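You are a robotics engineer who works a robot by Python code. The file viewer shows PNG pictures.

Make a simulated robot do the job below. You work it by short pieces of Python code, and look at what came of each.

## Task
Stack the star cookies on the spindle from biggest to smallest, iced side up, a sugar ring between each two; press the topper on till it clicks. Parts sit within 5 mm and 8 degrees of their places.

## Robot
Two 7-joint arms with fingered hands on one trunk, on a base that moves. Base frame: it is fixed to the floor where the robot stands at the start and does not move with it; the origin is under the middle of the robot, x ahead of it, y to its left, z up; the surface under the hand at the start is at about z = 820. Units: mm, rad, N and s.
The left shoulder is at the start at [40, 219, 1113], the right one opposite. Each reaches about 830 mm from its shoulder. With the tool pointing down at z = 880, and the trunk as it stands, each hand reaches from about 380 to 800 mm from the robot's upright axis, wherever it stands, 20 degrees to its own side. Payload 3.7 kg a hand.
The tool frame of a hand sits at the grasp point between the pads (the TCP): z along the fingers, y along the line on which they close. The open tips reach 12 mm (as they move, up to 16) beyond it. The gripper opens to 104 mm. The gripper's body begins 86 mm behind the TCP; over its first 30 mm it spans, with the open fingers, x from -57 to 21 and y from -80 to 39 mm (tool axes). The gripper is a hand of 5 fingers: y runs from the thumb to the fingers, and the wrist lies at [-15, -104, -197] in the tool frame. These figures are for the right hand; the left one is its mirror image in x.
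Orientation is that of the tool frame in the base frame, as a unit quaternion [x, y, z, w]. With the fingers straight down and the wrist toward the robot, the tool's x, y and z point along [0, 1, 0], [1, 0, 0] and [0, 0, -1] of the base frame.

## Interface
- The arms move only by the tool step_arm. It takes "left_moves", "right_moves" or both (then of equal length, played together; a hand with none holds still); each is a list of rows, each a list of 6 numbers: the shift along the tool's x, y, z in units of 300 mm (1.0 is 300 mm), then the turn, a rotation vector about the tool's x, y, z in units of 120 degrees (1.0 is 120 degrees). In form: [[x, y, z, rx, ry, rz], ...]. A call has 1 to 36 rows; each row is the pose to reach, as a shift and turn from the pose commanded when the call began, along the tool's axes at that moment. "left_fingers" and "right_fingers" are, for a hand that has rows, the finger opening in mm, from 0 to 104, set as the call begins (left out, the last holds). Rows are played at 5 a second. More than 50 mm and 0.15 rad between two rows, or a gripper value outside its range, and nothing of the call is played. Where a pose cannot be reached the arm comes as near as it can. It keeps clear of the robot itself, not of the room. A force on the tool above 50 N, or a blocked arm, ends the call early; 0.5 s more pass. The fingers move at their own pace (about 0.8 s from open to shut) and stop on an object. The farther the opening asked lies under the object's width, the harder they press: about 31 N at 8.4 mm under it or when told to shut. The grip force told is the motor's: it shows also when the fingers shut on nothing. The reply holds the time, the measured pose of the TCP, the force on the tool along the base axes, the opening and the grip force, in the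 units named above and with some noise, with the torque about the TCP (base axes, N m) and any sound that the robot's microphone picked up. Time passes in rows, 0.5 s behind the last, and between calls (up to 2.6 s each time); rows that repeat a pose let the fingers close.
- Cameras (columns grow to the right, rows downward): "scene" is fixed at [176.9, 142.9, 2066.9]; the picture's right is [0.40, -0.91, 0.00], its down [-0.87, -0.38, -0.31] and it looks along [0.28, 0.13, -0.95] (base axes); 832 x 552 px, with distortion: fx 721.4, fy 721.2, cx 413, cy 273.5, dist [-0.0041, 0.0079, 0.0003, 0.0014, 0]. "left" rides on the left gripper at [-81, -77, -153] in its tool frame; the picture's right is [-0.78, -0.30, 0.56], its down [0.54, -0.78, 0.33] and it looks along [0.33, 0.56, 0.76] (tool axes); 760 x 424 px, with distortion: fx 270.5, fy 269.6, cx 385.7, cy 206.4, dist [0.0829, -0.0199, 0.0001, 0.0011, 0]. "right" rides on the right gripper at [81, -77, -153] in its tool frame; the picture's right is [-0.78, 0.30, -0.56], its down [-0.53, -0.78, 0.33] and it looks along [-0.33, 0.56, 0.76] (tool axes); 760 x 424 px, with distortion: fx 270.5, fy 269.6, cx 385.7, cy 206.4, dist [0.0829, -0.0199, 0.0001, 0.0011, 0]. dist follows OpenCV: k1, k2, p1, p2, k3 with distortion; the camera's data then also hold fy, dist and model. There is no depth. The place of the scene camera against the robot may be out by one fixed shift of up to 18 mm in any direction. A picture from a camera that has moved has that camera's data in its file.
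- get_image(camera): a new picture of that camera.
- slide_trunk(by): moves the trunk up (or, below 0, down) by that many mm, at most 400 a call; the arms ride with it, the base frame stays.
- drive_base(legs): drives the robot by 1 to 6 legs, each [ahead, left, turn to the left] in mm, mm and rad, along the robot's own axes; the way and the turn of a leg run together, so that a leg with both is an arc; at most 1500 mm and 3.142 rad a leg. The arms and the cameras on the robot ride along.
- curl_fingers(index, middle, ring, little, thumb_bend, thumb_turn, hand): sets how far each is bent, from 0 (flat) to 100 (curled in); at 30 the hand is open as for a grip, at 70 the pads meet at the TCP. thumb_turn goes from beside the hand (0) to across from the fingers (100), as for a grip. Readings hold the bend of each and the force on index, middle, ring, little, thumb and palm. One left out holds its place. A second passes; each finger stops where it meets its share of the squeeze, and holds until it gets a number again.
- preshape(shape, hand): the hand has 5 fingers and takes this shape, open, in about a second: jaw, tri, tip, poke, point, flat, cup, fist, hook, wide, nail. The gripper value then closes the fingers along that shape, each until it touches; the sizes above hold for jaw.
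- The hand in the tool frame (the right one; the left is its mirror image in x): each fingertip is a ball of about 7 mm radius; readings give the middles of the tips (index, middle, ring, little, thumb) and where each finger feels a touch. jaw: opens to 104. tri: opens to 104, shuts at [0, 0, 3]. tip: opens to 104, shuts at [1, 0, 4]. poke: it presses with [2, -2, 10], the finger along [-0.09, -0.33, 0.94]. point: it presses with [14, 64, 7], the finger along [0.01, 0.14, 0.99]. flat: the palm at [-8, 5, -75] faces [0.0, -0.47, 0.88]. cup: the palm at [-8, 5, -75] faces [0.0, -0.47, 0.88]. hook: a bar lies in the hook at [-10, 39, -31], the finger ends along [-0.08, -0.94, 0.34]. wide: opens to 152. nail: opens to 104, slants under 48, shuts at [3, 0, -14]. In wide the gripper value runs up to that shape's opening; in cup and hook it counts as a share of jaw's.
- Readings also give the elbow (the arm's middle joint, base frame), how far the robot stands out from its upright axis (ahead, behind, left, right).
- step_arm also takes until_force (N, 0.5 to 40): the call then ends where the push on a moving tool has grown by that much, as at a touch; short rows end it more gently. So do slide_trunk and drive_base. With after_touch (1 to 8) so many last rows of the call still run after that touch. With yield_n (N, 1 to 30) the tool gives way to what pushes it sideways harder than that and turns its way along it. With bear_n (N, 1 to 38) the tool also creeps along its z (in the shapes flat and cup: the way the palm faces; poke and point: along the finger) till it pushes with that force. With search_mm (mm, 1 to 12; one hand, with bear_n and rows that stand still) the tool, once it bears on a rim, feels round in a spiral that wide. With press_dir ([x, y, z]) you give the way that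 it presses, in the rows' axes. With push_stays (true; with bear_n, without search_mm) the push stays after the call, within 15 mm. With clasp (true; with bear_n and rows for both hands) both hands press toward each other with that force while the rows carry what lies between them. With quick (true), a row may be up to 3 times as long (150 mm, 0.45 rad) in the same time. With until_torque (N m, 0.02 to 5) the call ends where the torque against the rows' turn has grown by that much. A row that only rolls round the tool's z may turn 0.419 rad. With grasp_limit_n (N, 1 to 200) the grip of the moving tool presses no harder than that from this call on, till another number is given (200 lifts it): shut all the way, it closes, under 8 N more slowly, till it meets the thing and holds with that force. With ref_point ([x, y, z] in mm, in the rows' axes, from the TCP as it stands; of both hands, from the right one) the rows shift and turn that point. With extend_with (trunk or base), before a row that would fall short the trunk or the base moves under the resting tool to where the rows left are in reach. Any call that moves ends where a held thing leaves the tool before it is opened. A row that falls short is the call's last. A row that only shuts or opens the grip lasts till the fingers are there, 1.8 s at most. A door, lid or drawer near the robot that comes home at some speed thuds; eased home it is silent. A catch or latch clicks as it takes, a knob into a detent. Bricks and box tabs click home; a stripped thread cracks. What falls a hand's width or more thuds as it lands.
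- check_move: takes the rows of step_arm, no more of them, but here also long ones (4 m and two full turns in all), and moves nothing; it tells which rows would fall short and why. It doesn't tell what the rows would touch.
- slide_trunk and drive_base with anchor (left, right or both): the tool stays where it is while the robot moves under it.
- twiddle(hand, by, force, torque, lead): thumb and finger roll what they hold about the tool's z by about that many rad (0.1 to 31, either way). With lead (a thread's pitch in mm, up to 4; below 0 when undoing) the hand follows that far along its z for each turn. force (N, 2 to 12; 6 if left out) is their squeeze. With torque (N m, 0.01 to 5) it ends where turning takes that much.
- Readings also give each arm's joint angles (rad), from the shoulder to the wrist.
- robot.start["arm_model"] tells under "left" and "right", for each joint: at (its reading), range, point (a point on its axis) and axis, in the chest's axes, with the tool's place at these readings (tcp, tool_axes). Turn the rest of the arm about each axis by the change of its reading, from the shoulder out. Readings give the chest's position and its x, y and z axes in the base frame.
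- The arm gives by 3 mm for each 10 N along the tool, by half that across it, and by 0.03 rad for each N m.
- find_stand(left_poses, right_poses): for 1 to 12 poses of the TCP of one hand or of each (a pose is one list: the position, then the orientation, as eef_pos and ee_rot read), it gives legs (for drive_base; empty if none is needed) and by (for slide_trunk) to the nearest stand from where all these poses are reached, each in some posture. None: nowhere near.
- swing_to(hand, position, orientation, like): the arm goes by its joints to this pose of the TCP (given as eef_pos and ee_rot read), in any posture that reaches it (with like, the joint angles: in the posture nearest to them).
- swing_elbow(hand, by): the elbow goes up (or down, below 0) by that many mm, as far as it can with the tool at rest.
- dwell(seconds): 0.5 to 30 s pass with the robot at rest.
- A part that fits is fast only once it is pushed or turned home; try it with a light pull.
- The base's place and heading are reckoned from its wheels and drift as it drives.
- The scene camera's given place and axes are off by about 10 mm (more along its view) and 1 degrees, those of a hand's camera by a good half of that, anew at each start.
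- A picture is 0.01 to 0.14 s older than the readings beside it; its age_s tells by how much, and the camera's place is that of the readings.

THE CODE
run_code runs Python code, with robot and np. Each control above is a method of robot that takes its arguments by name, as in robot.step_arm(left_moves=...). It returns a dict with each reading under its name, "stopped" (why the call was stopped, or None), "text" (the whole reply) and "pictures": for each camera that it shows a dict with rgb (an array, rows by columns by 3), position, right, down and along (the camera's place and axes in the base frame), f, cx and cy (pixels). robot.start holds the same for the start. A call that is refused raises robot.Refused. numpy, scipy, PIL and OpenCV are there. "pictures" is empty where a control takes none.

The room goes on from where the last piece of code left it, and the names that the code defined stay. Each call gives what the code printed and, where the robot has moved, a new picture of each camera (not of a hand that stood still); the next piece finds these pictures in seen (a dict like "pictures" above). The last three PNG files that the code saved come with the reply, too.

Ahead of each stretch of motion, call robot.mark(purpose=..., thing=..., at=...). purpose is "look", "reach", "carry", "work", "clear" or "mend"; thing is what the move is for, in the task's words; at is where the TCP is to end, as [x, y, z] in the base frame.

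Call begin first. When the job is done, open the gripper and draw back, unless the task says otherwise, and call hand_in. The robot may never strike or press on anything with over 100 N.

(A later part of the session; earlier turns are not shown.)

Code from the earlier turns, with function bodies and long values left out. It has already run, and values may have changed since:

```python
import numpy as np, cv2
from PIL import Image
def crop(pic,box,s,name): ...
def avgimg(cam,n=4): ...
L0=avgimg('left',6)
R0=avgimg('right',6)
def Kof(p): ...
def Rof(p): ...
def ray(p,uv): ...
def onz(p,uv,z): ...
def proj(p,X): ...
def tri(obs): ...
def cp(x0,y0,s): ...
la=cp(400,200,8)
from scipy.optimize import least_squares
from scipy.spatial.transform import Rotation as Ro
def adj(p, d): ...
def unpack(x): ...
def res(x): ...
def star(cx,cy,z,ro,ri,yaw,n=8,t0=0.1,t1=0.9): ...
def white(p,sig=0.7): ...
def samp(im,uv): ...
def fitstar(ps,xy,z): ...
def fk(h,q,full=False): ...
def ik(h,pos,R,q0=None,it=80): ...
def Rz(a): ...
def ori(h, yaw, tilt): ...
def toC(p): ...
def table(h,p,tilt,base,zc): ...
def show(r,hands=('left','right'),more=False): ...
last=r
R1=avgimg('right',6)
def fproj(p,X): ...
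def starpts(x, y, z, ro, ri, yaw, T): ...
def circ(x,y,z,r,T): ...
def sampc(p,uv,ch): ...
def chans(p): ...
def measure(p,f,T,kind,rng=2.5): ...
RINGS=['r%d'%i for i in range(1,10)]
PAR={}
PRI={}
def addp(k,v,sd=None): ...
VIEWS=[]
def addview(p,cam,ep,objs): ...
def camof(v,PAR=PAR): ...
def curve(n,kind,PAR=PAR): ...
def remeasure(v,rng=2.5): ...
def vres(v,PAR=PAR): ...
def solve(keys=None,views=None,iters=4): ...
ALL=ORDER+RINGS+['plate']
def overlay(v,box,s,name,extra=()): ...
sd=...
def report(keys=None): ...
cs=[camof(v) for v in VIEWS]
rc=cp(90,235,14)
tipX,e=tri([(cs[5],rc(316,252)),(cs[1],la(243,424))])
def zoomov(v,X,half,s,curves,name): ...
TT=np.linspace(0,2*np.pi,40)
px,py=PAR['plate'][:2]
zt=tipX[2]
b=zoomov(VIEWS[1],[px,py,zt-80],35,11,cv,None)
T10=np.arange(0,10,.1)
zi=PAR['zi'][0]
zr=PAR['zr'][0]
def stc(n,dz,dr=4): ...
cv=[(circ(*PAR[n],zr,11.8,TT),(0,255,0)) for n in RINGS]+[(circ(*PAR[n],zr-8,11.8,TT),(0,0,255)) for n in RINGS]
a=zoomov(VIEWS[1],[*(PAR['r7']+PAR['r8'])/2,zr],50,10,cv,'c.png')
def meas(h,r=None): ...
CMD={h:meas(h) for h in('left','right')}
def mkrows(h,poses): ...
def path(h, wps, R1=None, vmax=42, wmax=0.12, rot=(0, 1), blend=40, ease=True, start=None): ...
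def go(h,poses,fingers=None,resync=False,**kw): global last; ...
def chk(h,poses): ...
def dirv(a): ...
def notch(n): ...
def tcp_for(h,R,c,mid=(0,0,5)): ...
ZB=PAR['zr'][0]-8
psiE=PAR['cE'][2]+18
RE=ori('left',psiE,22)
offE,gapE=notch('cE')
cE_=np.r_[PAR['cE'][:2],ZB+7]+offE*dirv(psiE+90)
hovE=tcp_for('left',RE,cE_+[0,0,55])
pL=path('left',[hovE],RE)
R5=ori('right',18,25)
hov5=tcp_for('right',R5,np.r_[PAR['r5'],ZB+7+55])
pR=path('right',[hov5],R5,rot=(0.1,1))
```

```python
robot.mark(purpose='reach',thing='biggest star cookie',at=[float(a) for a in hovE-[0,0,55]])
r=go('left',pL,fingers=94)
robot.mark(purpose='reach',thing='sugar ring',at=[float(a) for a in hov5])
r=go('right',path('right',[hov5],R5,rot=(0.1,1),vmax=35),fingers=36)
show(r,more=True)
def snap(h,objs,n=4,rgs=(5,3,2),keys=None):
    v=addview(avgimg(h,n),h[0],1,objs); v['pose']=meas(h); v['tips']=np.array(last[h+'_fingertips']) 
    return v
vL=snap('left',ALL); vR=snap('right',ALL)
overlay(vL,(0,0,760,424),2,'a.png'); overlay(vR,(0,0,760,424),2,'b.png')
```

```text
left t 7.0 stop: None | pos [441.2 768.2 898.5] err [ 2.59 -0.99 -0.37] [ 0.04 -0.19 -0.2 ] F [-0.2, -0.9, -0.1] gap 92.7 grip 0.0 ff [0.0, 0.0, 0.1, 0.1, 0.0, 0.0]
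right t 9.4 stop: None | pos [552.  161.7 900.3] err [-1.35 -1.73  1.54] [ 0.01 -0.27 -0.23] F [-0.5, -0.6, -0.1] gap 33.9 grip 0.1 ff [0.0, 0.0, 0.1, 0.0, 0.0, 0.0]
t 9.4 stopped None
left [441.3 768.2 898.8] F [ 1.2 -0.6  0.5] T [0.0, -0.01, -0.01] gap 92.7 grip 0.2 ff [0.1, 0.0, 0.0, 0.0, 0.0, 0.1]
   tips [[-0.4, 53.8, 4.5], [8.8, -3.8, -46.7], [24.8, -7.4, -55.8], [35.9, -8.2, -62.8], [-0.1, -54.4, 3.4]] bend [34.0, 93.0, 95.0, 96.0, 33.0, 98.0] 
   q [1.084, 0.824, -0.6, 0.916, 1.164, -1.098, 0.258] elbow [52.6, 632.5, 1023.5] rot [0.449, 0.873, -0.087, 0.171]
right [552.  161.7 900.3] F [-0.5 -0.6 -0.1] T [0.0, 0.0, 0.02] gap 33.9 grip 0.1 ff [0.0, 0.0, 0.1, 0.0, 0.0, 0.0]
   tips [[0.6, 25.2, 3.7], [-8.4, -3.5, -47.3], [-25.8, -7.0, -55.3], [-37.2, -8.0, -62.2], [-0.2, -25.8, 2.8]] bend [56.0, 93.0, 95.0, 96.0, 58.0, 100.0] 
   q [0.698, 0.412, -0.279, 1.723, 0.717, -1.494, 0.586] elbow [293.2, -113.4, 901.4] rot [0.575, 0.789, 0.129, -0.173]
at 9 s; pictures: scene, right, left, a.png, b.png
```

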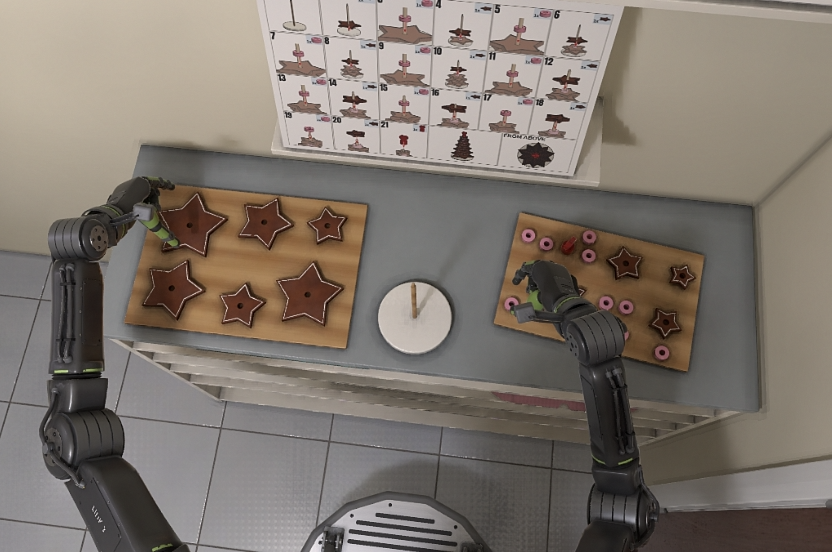

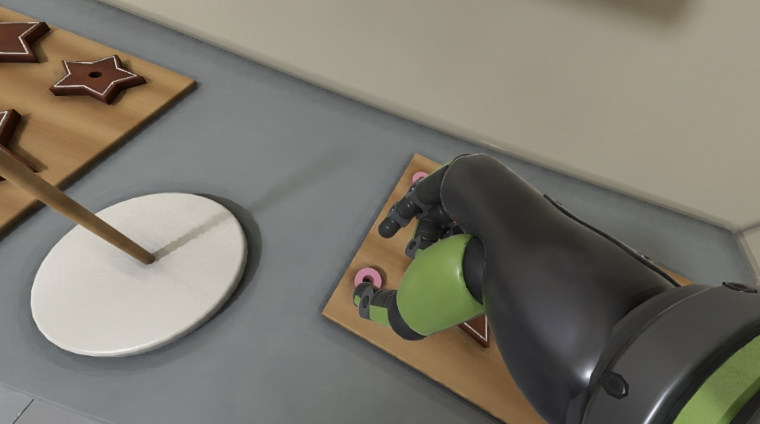

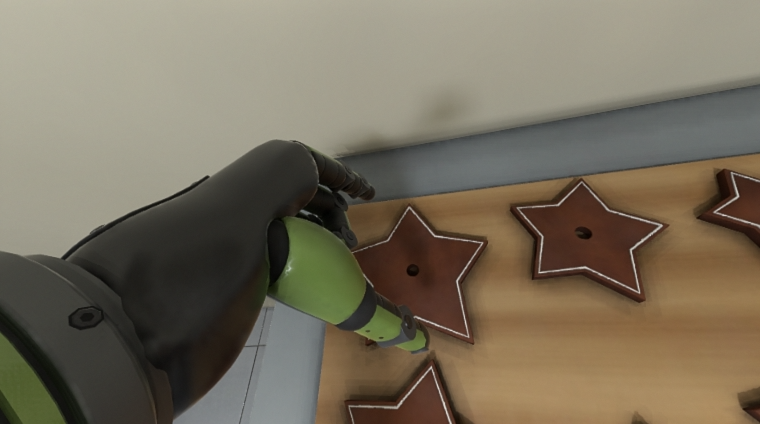

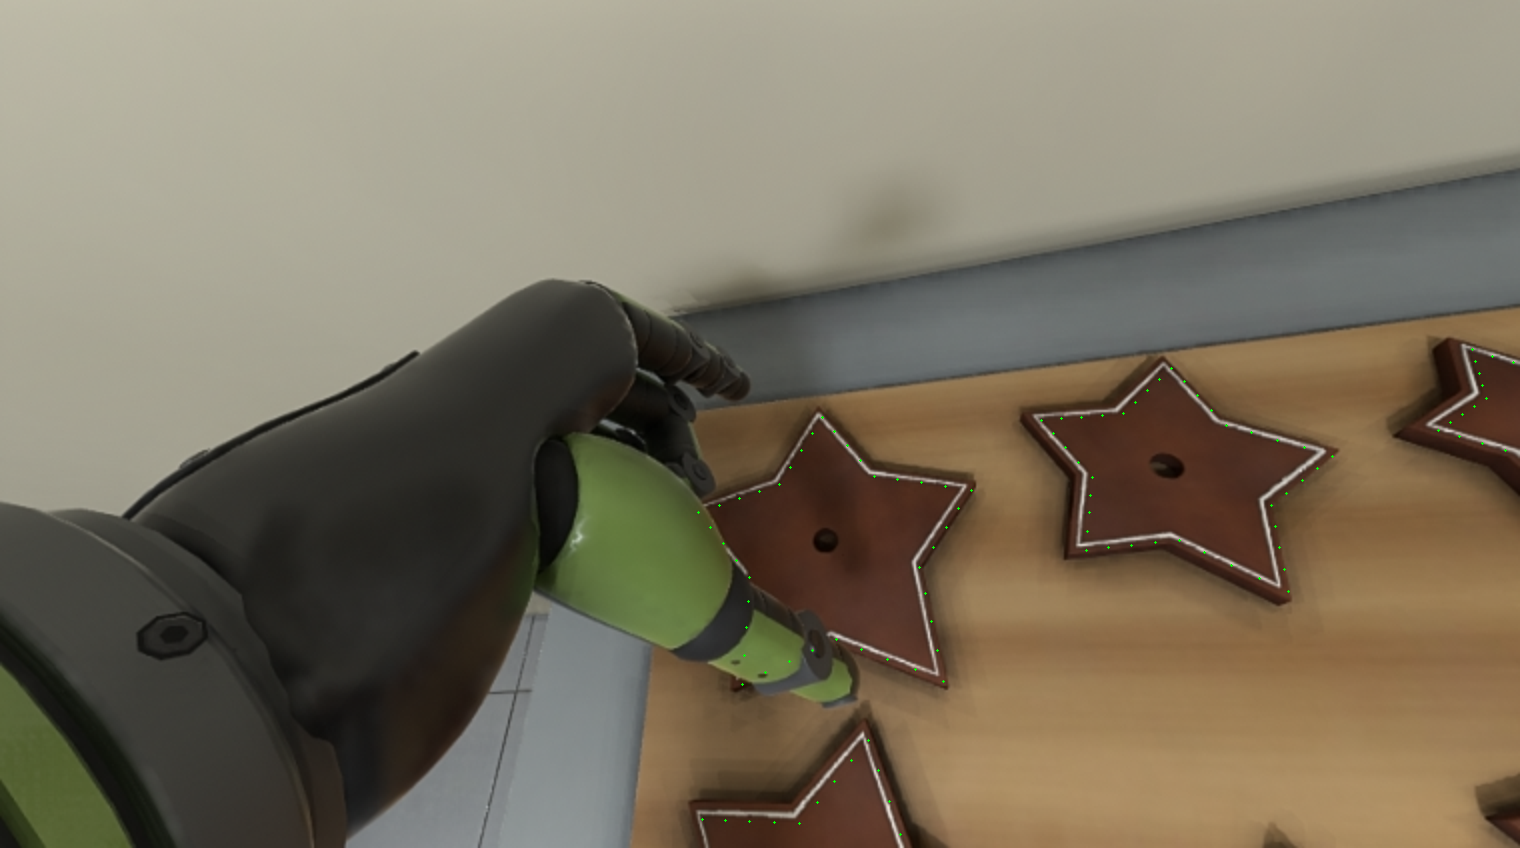

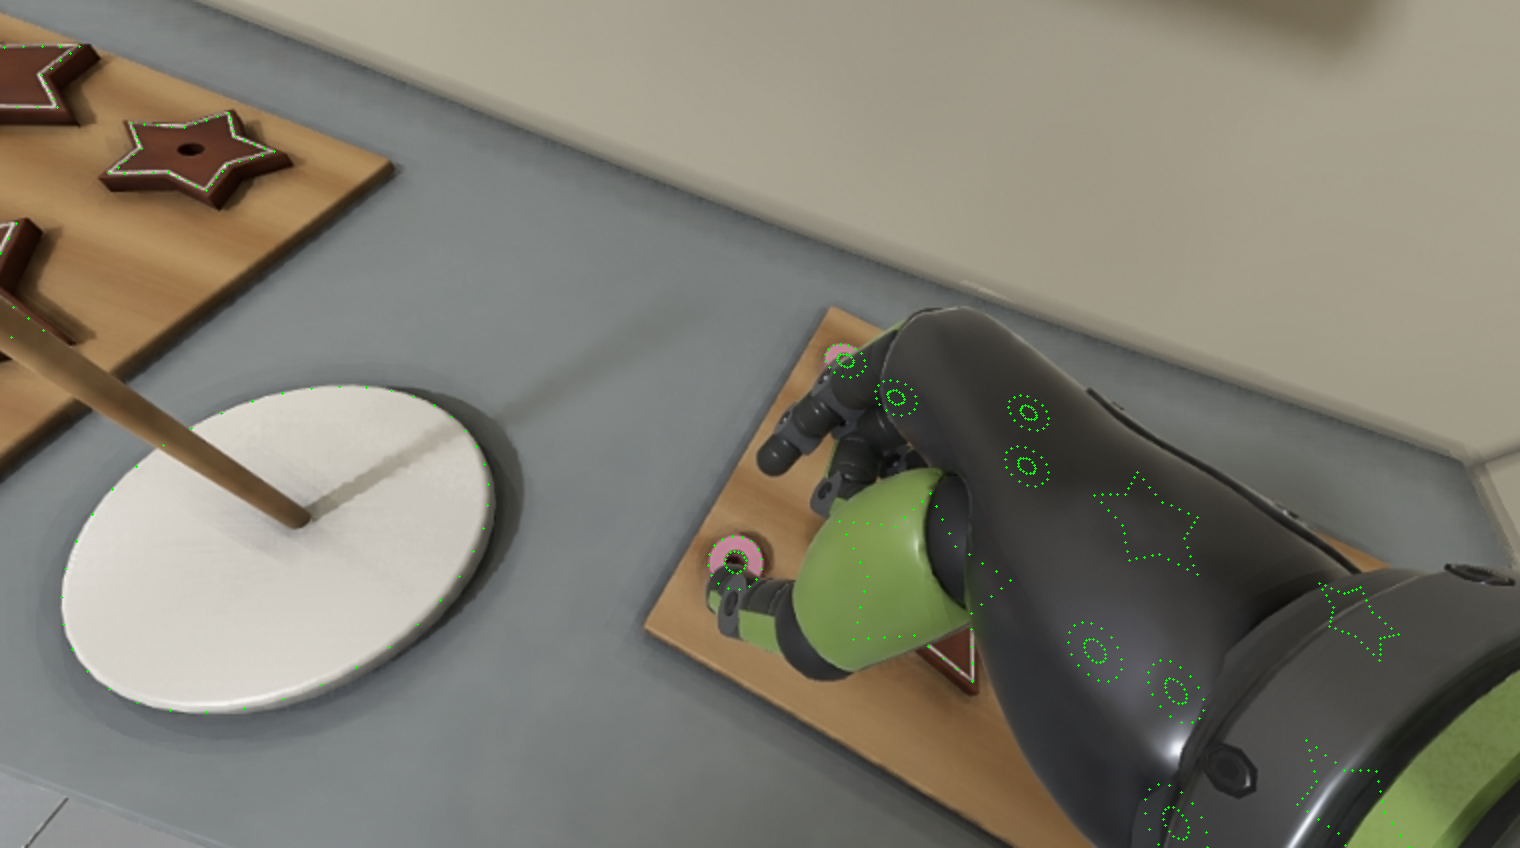

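```python
vL['objs']=['cE','cF','cH','cI']; vR['objs']=['cH','cF','r5','plate']
def vres(v,PAR=PAR):
    q=camof(v,PAR); r=[np.zeros(0)]
    for n,kind,m in v['M']:
        r.append(((fproj(q,curve(n,kind,PAR)(m[:,0]))-m[:,1:3])*m[:,3:5]).sum(1)/{'ice':.35,'plate':1.5}.get(kind,.6))
    return np.concatenate(r)
def refit(vs,rgs=(5,3,2),keys=None,views=None):
    global sd
    for rg in rgs:
        for v in vs: remeasure(v,rg)
        sd=solve(keys=keys,views=views,iters=2)
refit([vL,vR],(6,4,2,2))
report(['s','r','l','drift','zi','zr','rr','plate','cE','r5']+[k for k in PAR if k[0]=='v'])
for v in VIEWS: r_=vres(v); print(v['k'],v['cam'],len(r_),np.median(np.abs(r_)).round(2),(np.abs(r_)>2).mean().round(2))
def sphere(c,cam,r=7):
    d=c-cam; d/=np.linalg.norm(d); a=np.cross(d,[0,0,1.]); a/=np.linalg.norm(a); b=np.cross(d,a)
    return c+r*(np.cos(TT)[:,None]*a+np.sin(TT)[:,None]*b)
def tipcurves(v):
    P,R=v['pose']; q=camof(v); return [(sphere(P+R@t,q['position']),(0,255,255)) for t in v['tips'][[0,4]]]
a=zoomov(vL,vL['pose'][0],110,7,tipcurves(vL),'a.png'); a=zoomov(vR,vR['pose'][0],70,10,tipcurves(vR),'b.png')
for v in (vL,vR):
    P,R=v['pose']; print(R.T@(v['p']['position']-P), R.T@Rof(v['p']))
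```

```text
s [-13.06  13.8    9.22   0.85  -1.13  -0.37] [2.49 2.91 2.63 0.12 0.09 0.15]
r [ 3.54 -1.33 -1.22 -0.7   0.17 -0.07] [1.39 1.85 1.68 0.1  0.09 0.13]
l [ 1.31  4.63  0.9  -0.21 -0.    0.25] [1.13 1.6  1.73 0.1  0.08 0.12]
drift [0.61 0.96 0.15] [1.02 1.26 0.07]
zi [838.76] [1.23]
zr [838.32] [1.23]
rr [11.86  4.75] [0.04 0.05]
plate [461.7  309.71 835.86  64.35] [2.08 1.22 1.23 0.18]
cE [448.07 758.4   17.89  64.32  37.33] [1.83 1.4  0.16 0.26 0.15]
r5 [552.51 164.69] [2.32 1.33]
v1 [-0.16 -0.16 -0.13  0.03 -0.   -0.04] [0.37 0.37 0.35 0.06 0.06 0.06]
v2 [-0.17  0.15  0.16 -0.04 -0.02 -0.02] [0.37 0.38 0.34 0.07 0.06 0.06]
v4 [-0.03  0.03  0.04 -0.01  0.01  0.  ] [0.36 0.37 0.35 0.06 0.06 0.05]
v5 [ 0.27 -0.31 -0.42  0.08 -0.02  0.01] [0.35 0.35 0.32 0.06 0.06 0.05]
v6 [ 0.2   0.19  0.09 -0.02 -0.01  0.04] [0.38 0.38 0.38 0.07 0.06 0.06]
v7 [-0.06  0.14  0.24 -0.06  0.05  0.01] [0.37 0.36 0.35 0.07 0.06 0.06]
v0 s 604 0.16 0.0
v1 l 420 0.14 0.0
v2 r 350 0.13 0.0
v3 s 531 0.16 0.0
v4 l 267 0.17 0.0
v5 r 325 0.13 0.01
v6 l 98 0.13 0.01
v7 r 107 0.19 0.0
[ -81.39  -77.   -153.48] [[-0.78  0.53  0.34]
 [-0.29 -0.78  0.56]
 [ 0.56  0.33  0.76]]
[  82.98  -75.47 -153.91] [[-0.78 -0.54 -0.33]
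 [ 0.3  -0.78  0.55]
 [-0.56  0.33  0.76]]
at 9 s; pictures: a.png, b.png
```

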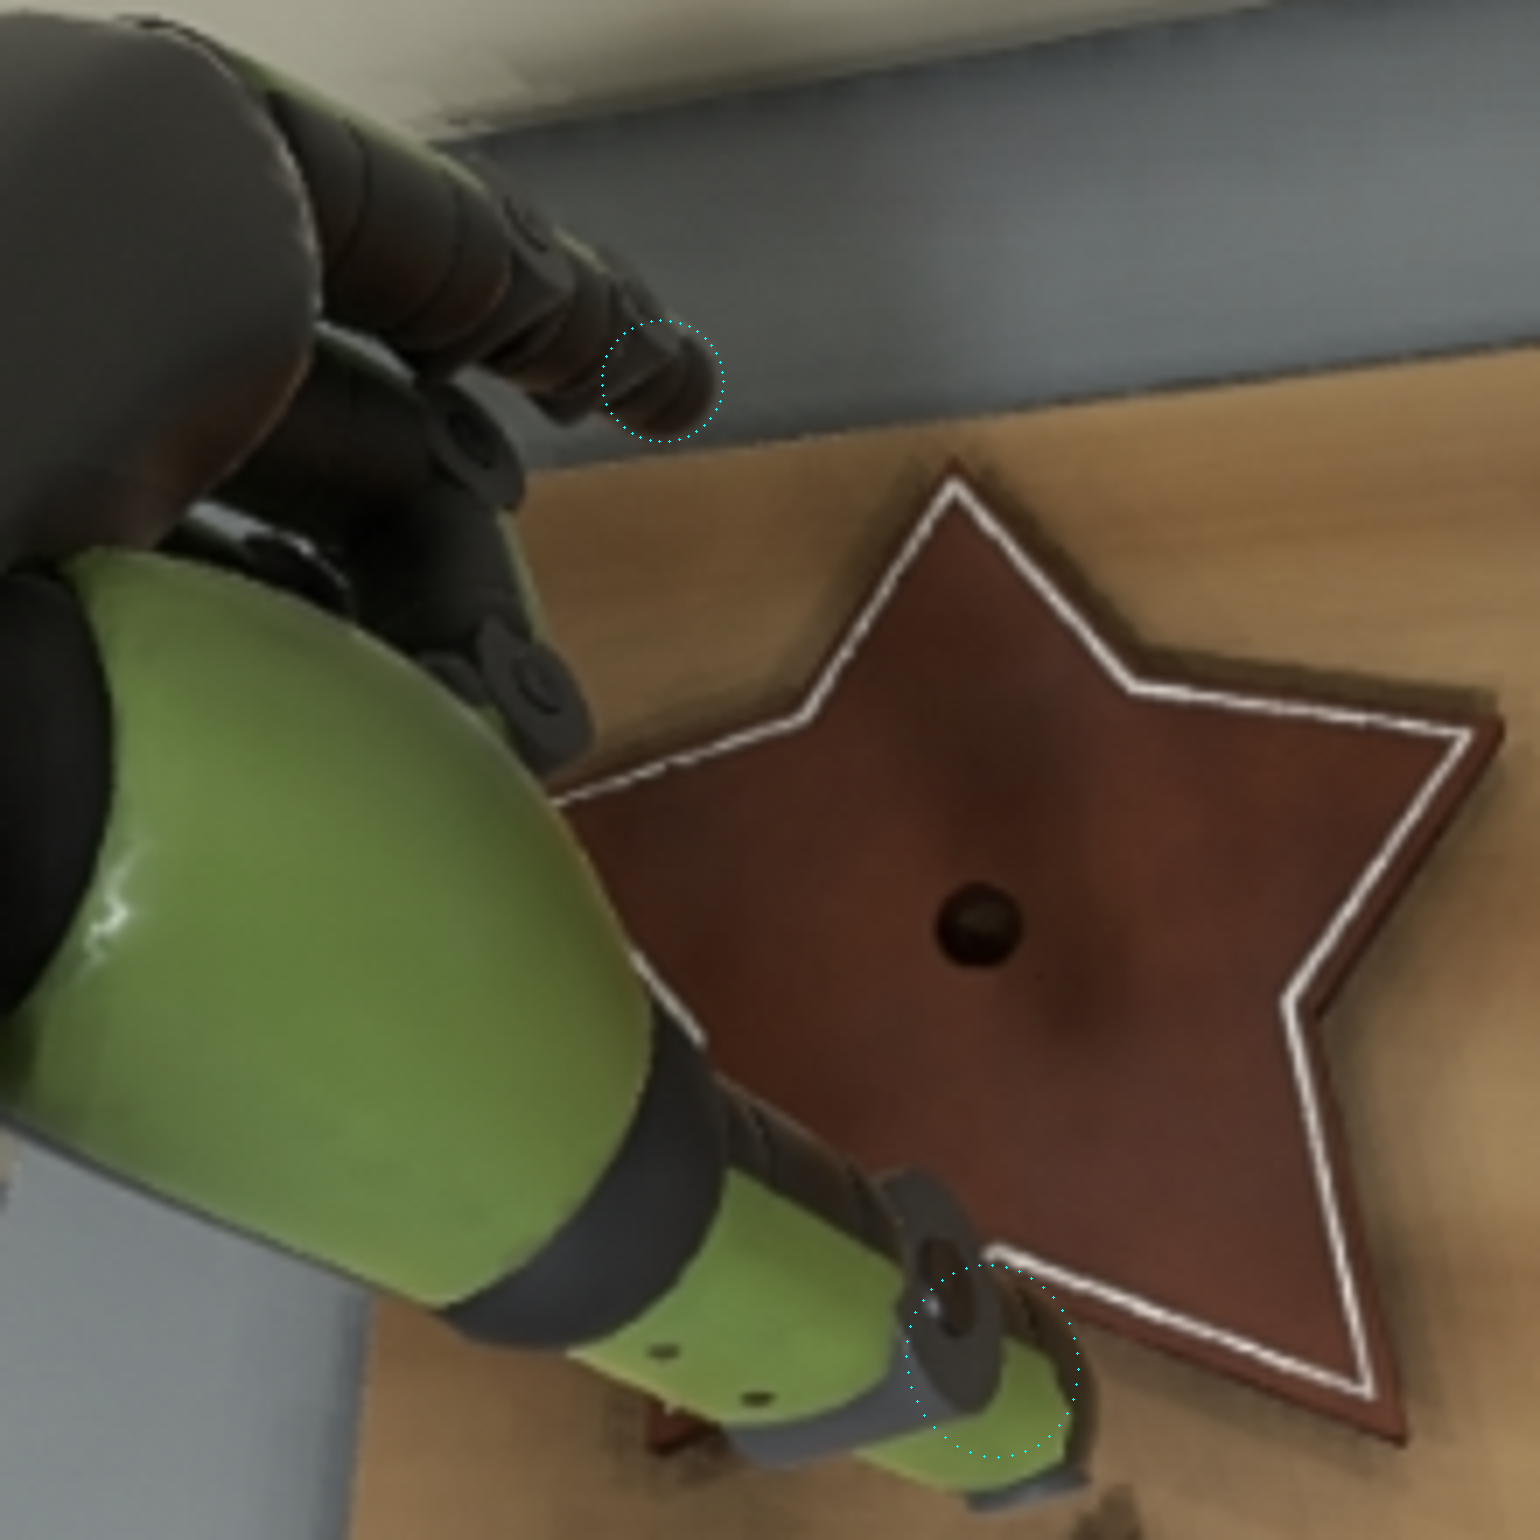

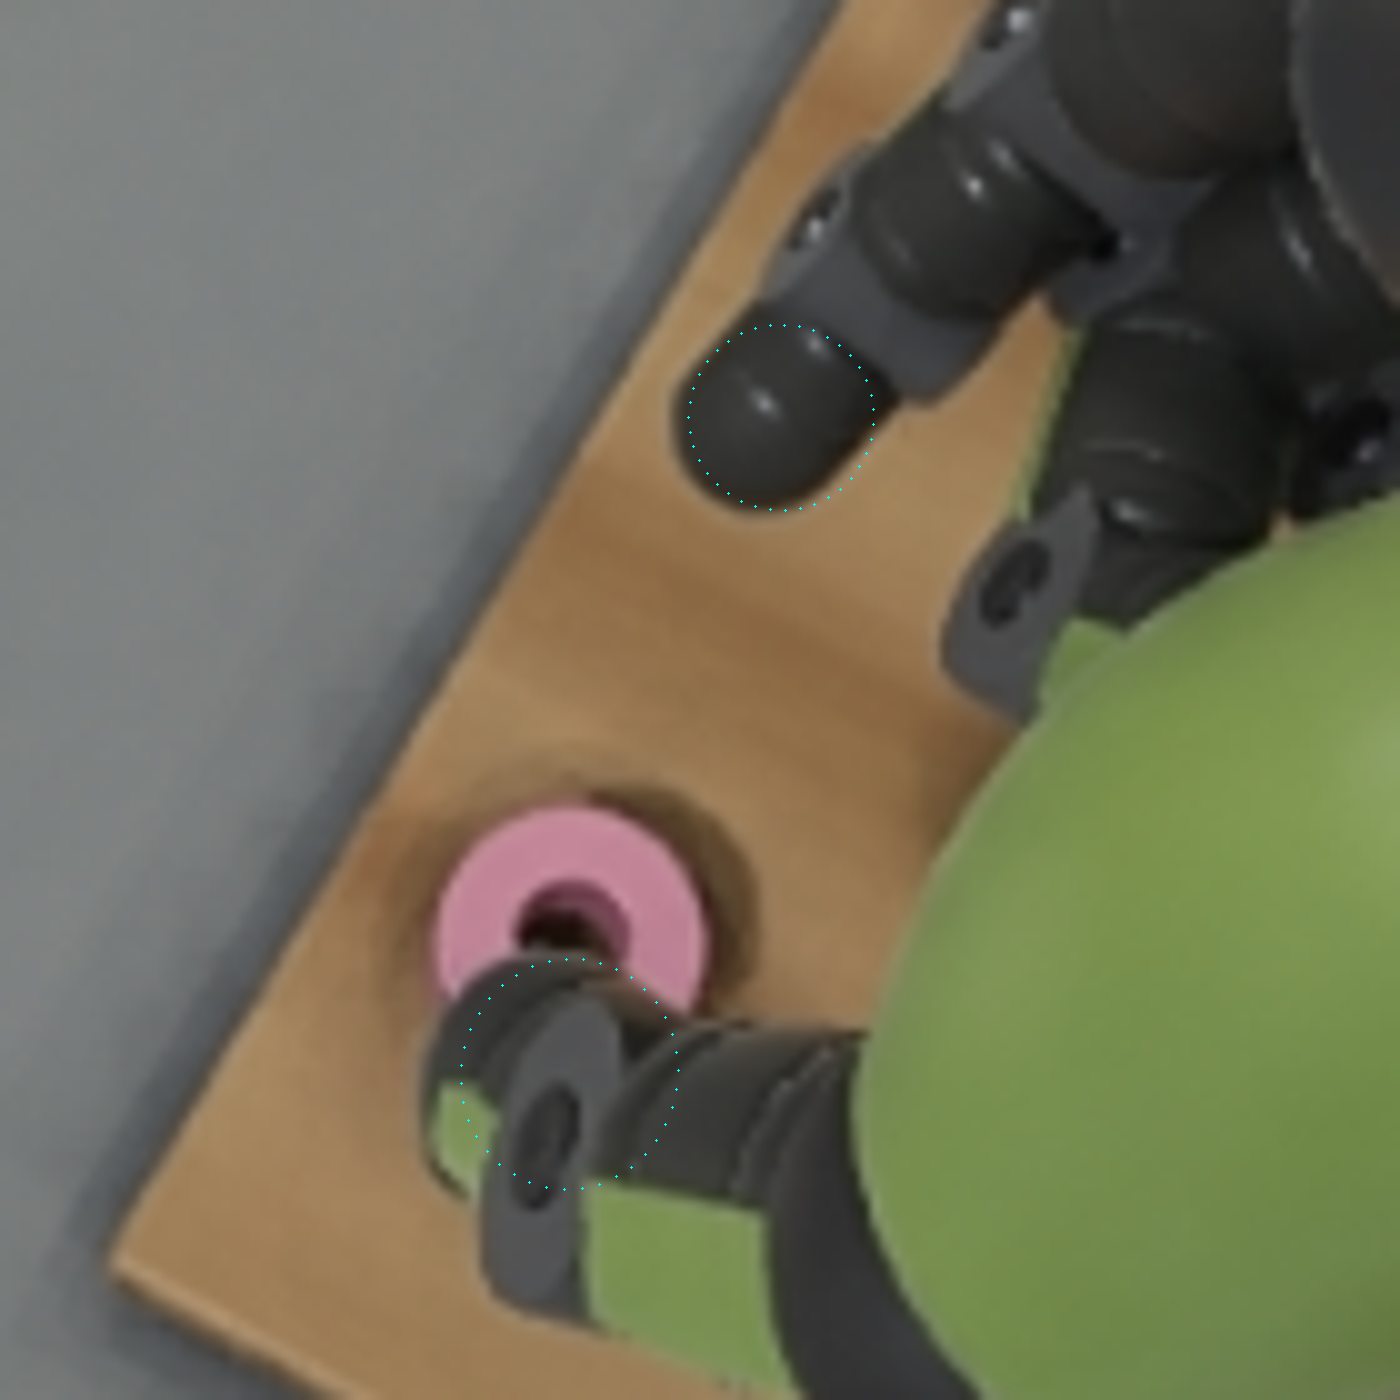

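```python
MS=[]
def addms(h,pic,P,R):
    m=R.T@(pic['position']-P); Rm=R.T@Rof(pic)
    if h=='left': m=m*[-1,1,1]; Rm=np.diag([-1,1,1.])@Rm@np.diag([-1,1,1.])
    MS.append((m,Rm))
for h,pic in(('left',L0),('right',R0)): addms(h,pic,*meas(h,robot.start))
for h,v in(('left',vL),('right',vR)): addms(h,v['p'],*v['pose'])
Rm_=Ro.from_matrix([m[1] for m in MS]).mean().as_matrix(); print(Rm_.round(4),[np.degrees(Ro.from_matrix(m[1]@Rm_.T).as_rotvec()) for m in MS])
MNT={'right':(np.array([81,-77,-153.]),Rm_),'left':(np.array([-81,-77,-153.]),np.diag([-1,1,1.])@Rm_@np.diag([-1,1,1.]))}
def pose_of(h,pic):
    R=Rof(pic)@MNT[h][1].T; return pic['position']-R@MNT[h][0],R
def pose(h): return pose_of(h,robot.get_image(camera=h)['pictures'][h])
for h in CMD:
    P,R=pose(h); print(h,P,meas(h)[0],CMD[h][0],np.degrees(Ro.from_matrix(R@CMD[h][1].T).as_rotvec()))
def resync(h): CMD[h]=pose(h)
def go(h,poses,fingers=None,**kw):
    # rows are shifts from where the tool really is; afterwards the real pose is the new start
    global last
    a={h+'_moves':mkrows(h,poses)}
    if fingers is not None: a[h+'_fingers']=float(fingers)
    r=robot.step_arm(**a,**kw); last=r; resync(h); P,R=CMD[h]
    print(h,'t',r['time'],'stop:',r['stopped'],'| pos',P,'err',P-poses[-1][0],np.degrees(Ro.from_matrix(R@poses[-1][1].T).as_rotvec()),'F',r[h+'_contact_force'],'gap',r[h+'_finger_gap'],'grip',r[h+'_grip_force'],'ff',r[h+'_finger forces'])
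    return r
for h in CMD: resync(h)
ZB=PAR['zr'][0]-8
offE,gapE=notch('cE'); RE=ori('left',PAR['cE'][2]+18,22)
cE_=np.r_[PAR['cE'][:2],ZB+7]+offE*dirv(PAR['cE'][2]+18+90); gE=tcp_for('left',RE,cE_,(0,0,4.3)); print(gE)
robot.mark(purpose='reach',thing='biggest star cookie',at=[float(a) for a in gE])
r=go('left',path('left',[gE+[0,0,25],gE+[0,0,6]],RE,vmax=20,rot=(0,.6)))
v=snap('left',['cE','cF','cI']); refit([v],(3,2,2)); report(['l','zi','cE',v['k']])
a=zoomov(v,v['pose'][0],130,6,tipcurves(v),'a.png')
```

```text
[[-0.78 -0.53 -0.33]
 [ 0.3  -0.78  0.56]
 [-0.56  0.33  0.76]] [array([-0.03, -0.11,  0.03]), array([-0.13, -0.04, -0.07]), array([0.01, 0.04, 0.13]), array([ 0.15,  0.1 , -0.09])]
left [441.22 767.94 899.29] [441.3 768.2 898.8] [438.61 769.19 898.87] [-0.11 -0.12 -0.2 ]
right [552.6  163.9  901.82] [552.  161.7 900.3] [553.35 163.43 898.76] [ 0.08 -0.15 -0.08]
[438.46 771.68 841.3 ]
left t 10.6 stop: None | pos [435.98 772.29 847.  ] err [-2.48  0.61 -0.31] [-0.24  0.06  0.27] F [-0.8, -0.2, -0.5] gap 92.7 grip 0.2 ff [0.0, 0.0, 0.1, 0.1, 0.0, 0.0]
l [ 1.86  5.34  0.35 -0.21 -0.03  0.23] [1.08 1.53 1.71 0.09 0.08 0.12]
zi [838.19] [1.21]
cE [447.19 758.56  17.94  64.42  37.36] [1.76 1.34 0.15 0.21 0.12]
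v8 [ 0.65 -0.2  -0.21  0.05  0.04  0.04] [0.3  0.32 0.31 0.06 0.06 0.05]
at 11 s; pictures: scene, left, a.png
```

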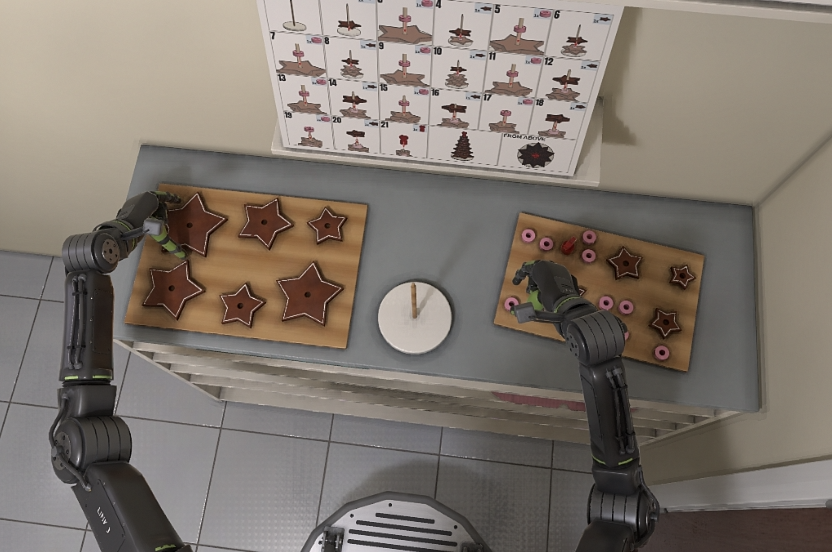

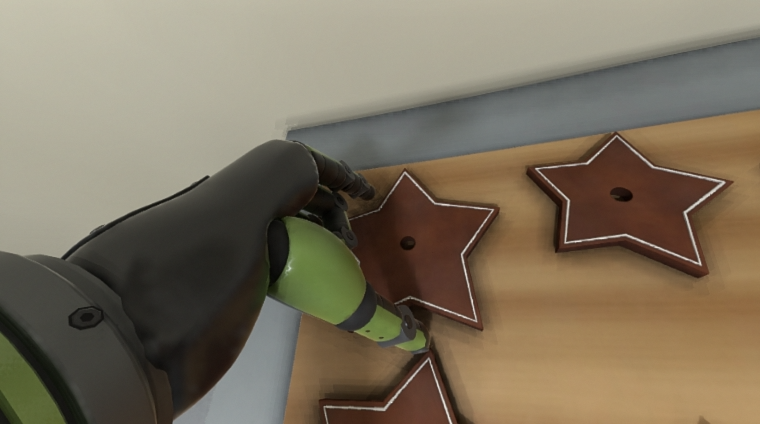

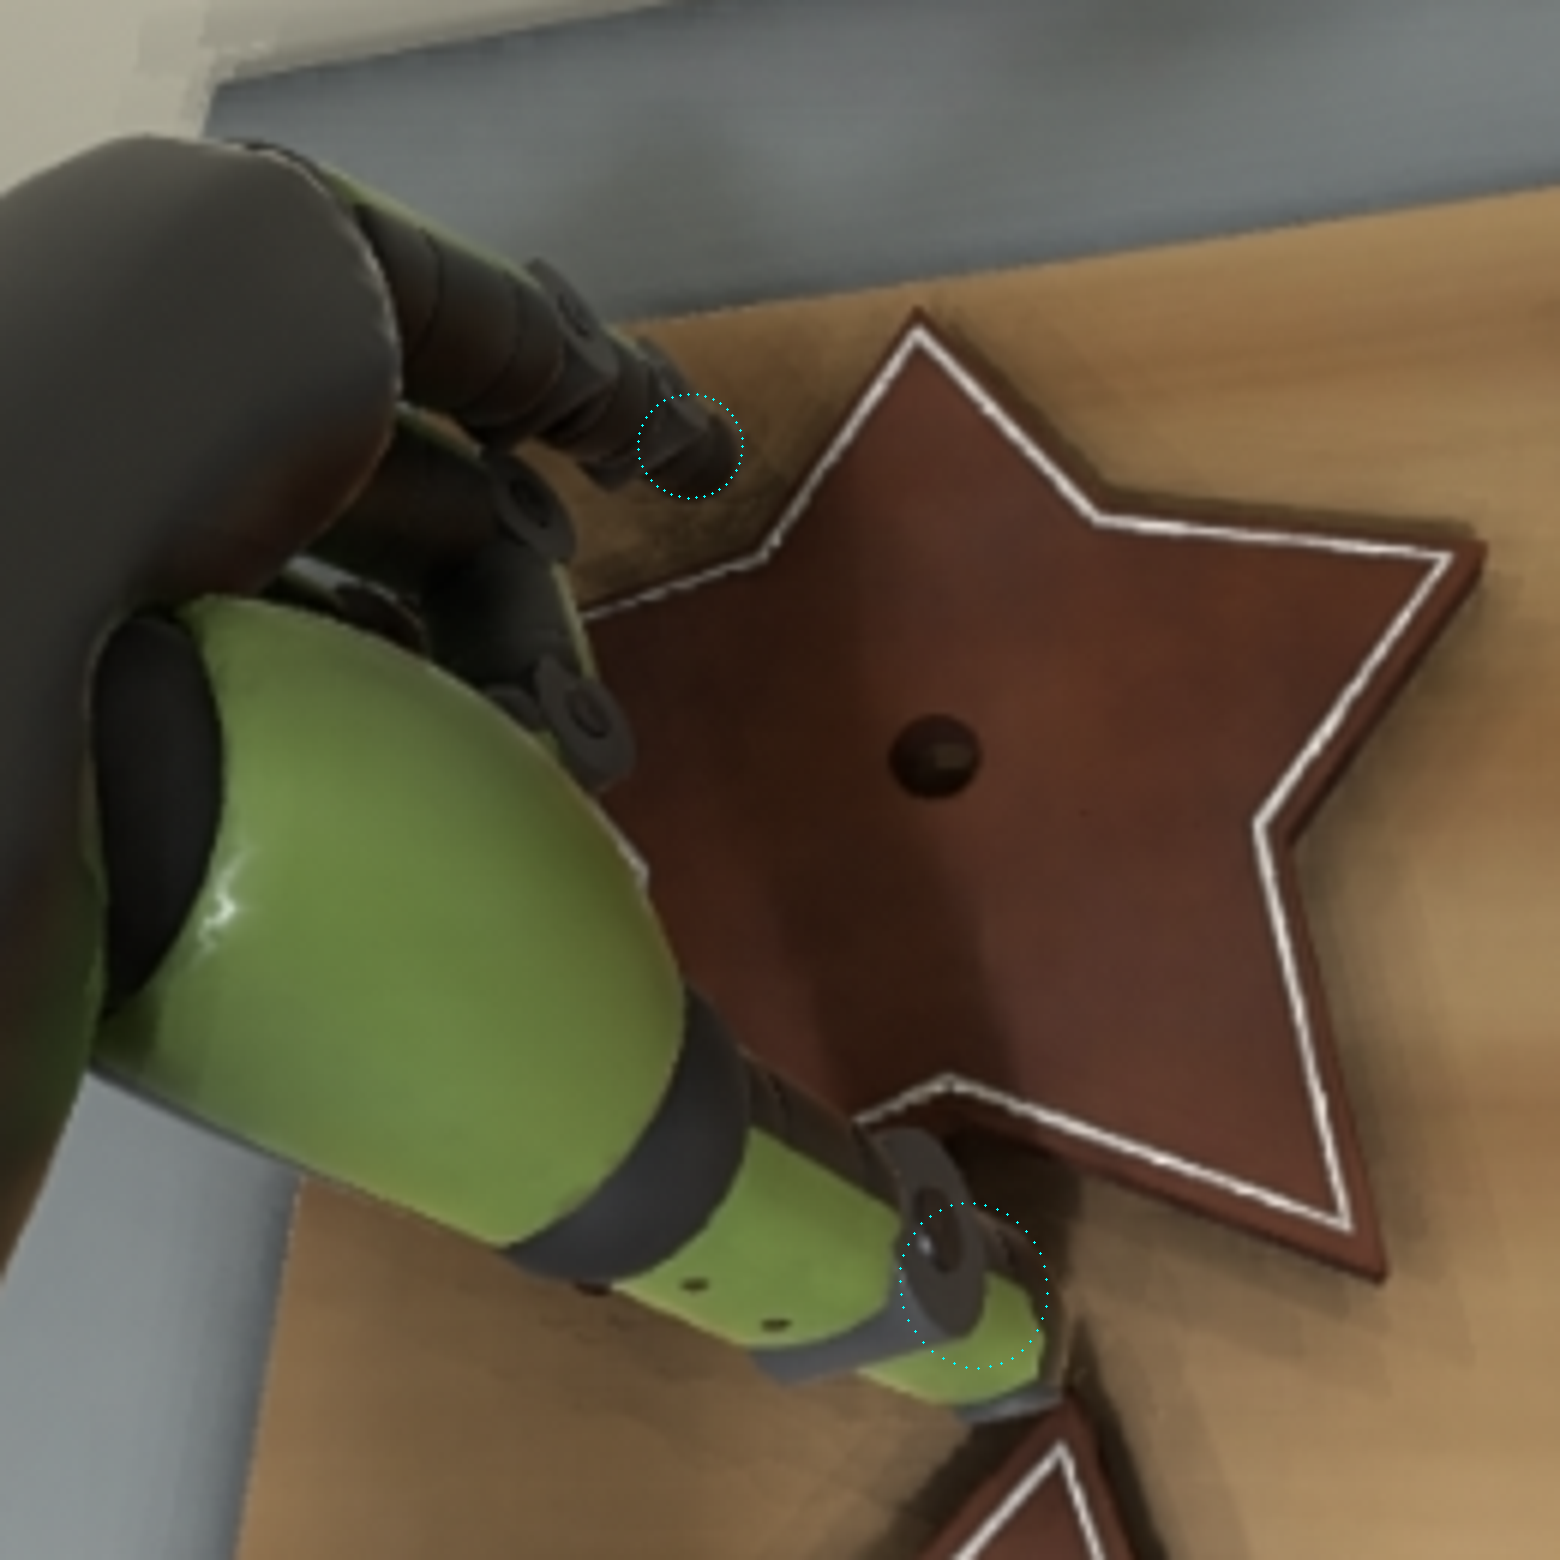

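```python
CH={'left':np.array([435.85,772.93,846.88]),'right':hov5.copy()}   # chain of commanded places
_go=go
def go(h,poses,fingers=None,**kw):
    d=poses[-1][0]-CMD[h][0]; r=_go(h,poses,fingers,**kw)
    if r['stopped'] or 'bear_n' in kw: CH[h]=CMD[h][0].copy()
    else: CH[h]=CH[h]+d; print('    real - commanded',CMD[h][0]-CH[h])
    return r
def local(v,n):
    # place of one part from this one picture, heights as known
    old=PAR[v['k']].copy(); PAR[v['k']][:]=0; keep=PAR[n].copy(); M=v['M']; v['M']=[m for m in M if m[0]==n]
    def f(x): PAR[n][:len(x)]=x; return vres(v)
    x=least_squares(f,keep[:3 if n[0]=='c' else 2].copy(),loss='soft_l1').x
    PAR[n][:]=keep; PAR[v['k']][:]=old; v['M']=M; return x
x=local(v,'cE'); print(x)
ZB=PAR['zr'][0]-8
RE=ori('left',x[2]+18,22); gE=tcp_for('left',RE,np.r_[x[:2],ZB+7]+offE*dirv(x[2]+108),(0,0,4.3)); print(gE)
P0=CMD['left'][0]
rows=[(np.r_[gE[:2],z],RE) for z in [P0[2]-1,P0[2]-2.5]+list(np.arange(P0[2]-3.5,gE[2]-4,-0.8))]
r=go('left',rows,fingers=88,until_force=2.0); print(r['text'])
```

```text
[446.63 759.25  18.  ]
[436.99 772.51 840.73]
left t 12.6 stop: stopped in row 7 (left hand): the force on the tool changed by as much as was asked; the commanded pose now lies on the row's line, as far along as the tool got | pos [437.56 772.51 843.03] err [0.57 0.   5.93] [0.25 0.25 0.01] F [0.4, 0.0, -0.6] gap 89.1 grip 3.0 ff [0.1, 0.0, 0.0, 0.0, 0.3, 0.1]
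time: 12.6
left_eef_pos: [437.2, 770.8, 842.6]
left_ee_rot: [0.445, 0.876, -0.085, 0.167]
left_contact_force: [0.4, 0.0, -0.6]
left_ft_torque: [-0.01, 0.01, -0.01]
left_finger_gap: 89.1
left_grip_force: 3.0
left_shape: tip
left_bend: [40.0, 97.0, 99.0, 100.0, 34.0, 98.0]
left_finger forces: [0.1, 0.0, 0.0, 0.0, 0.3, 0.1]
left_fingertips: [[-0.3, 43.6, 5.3], [8.7, -4.5, -53.6], [25.0, -6.7, -61.9], [35.8, -6.9, -67.2], [-0.2, -47.6, 5.6]]
left_joint angles: [0.991, 0.796, -0.585, 0.864, 1.168, -0.993, 0.204]
left_elbow: [50.3, 627.5, 1001.9]
right_eef_pos: [552.1, 161.7, 900.1]
right_ee_rot: [0.575, 0.789, 0.128, -0.173]
right_contact_force: [-0.1, 0.6, -0.2]
right_ft_torque: [-0.02, -0.02, 0.02]
right_finger_gap: 33.9
right_grip_force: 0.0
right_shape: tip
right_bend: [56.0, 93.0, 95.0, 96.0, 58.0, 100.0]
right_finger forces: [0.0, 0.1, 0.1, 0.0, 0.0, 0.0]
right_fingertips: [[0.6, 25.2, 3.7], [-8.4, -3.5, -47.3], [-25.8, -7.0, -55.3], [-37.2, -8.0, -62.2], [-0.2, -25.8, 2.8]]
right_joint angles: [0.7, 0.412, -0.279, 1.723, 0.717, -1.494, 0.586]
right_elbow: [293.2, -113.4, 901.4]
left joints allow a turn about the tool's z of: [0.524, -1.222]
trunk travel left (down, up): [-350.0, 122.0]
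robot x, y, heading: [-42.5, 135.2, 0.318]
stands out: [709.0, 373.0, 553.0, 410.0]
chest position: [-39.3, 136.3, 1112.4]
chest axes: [[0.9497, 0.3131, -0.0024], [-0.3131, 0.9497, -0.0011], [0.002, 0.0018, 1.0]]
stopped in row 7 (left hand): the force on the tool changed by as much as was asked; the commanded pose now lies on the row's line, as far along as the tool got
at 13 s; pictures: scene, left
```

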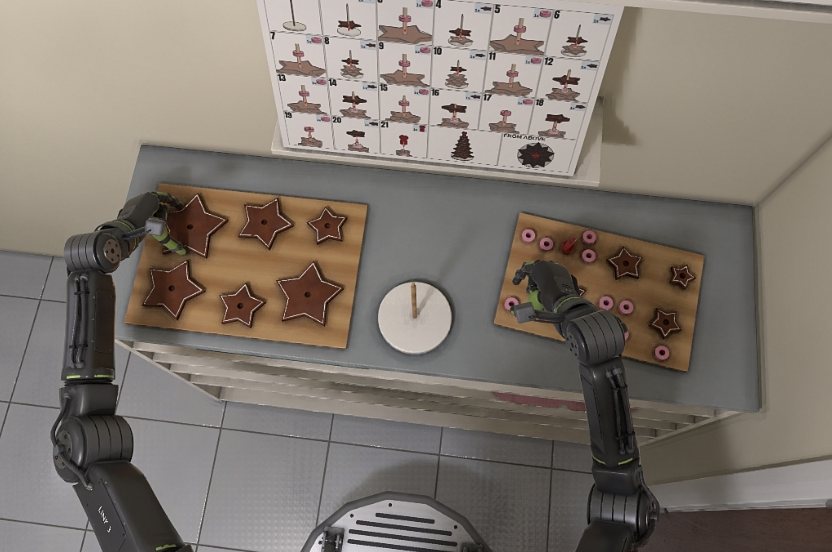

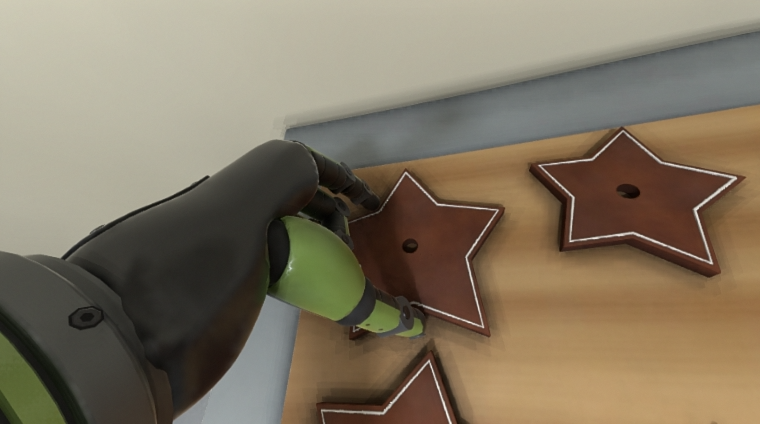

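```python
def look(h,objs,rgs=(4,2),keep=False):
    v=snap(h,objs); v['pose']=pose_of(h,v['p'])
    if not keep: VIEWS.pop(); v['k']='vx'; PAR.pop('v%d'%len(VIEWS)); PRI.pop('v%d'%len(VIEWS)); PAR['vx']=np.zeros(6)
    remeasure(v,rgs[0]); return v
v=look('left',['cE','cF','cI'])
for n in v['objs']: print(n,local(v,n),PAR[n][:3])
a=zoomov(v,v['pose'][0],110,7,tipcurves(v),'a.png')
```

```text
cE [445.03 756.25  18.49] [447.19 758.56  17.94]
cF [509.62 635.8    1.01] [509.74 635.94   1.12]
cI [328.68 725.82   2.48] [328.68 725.82   2.48]
at 13 s; pictures: a.png
```

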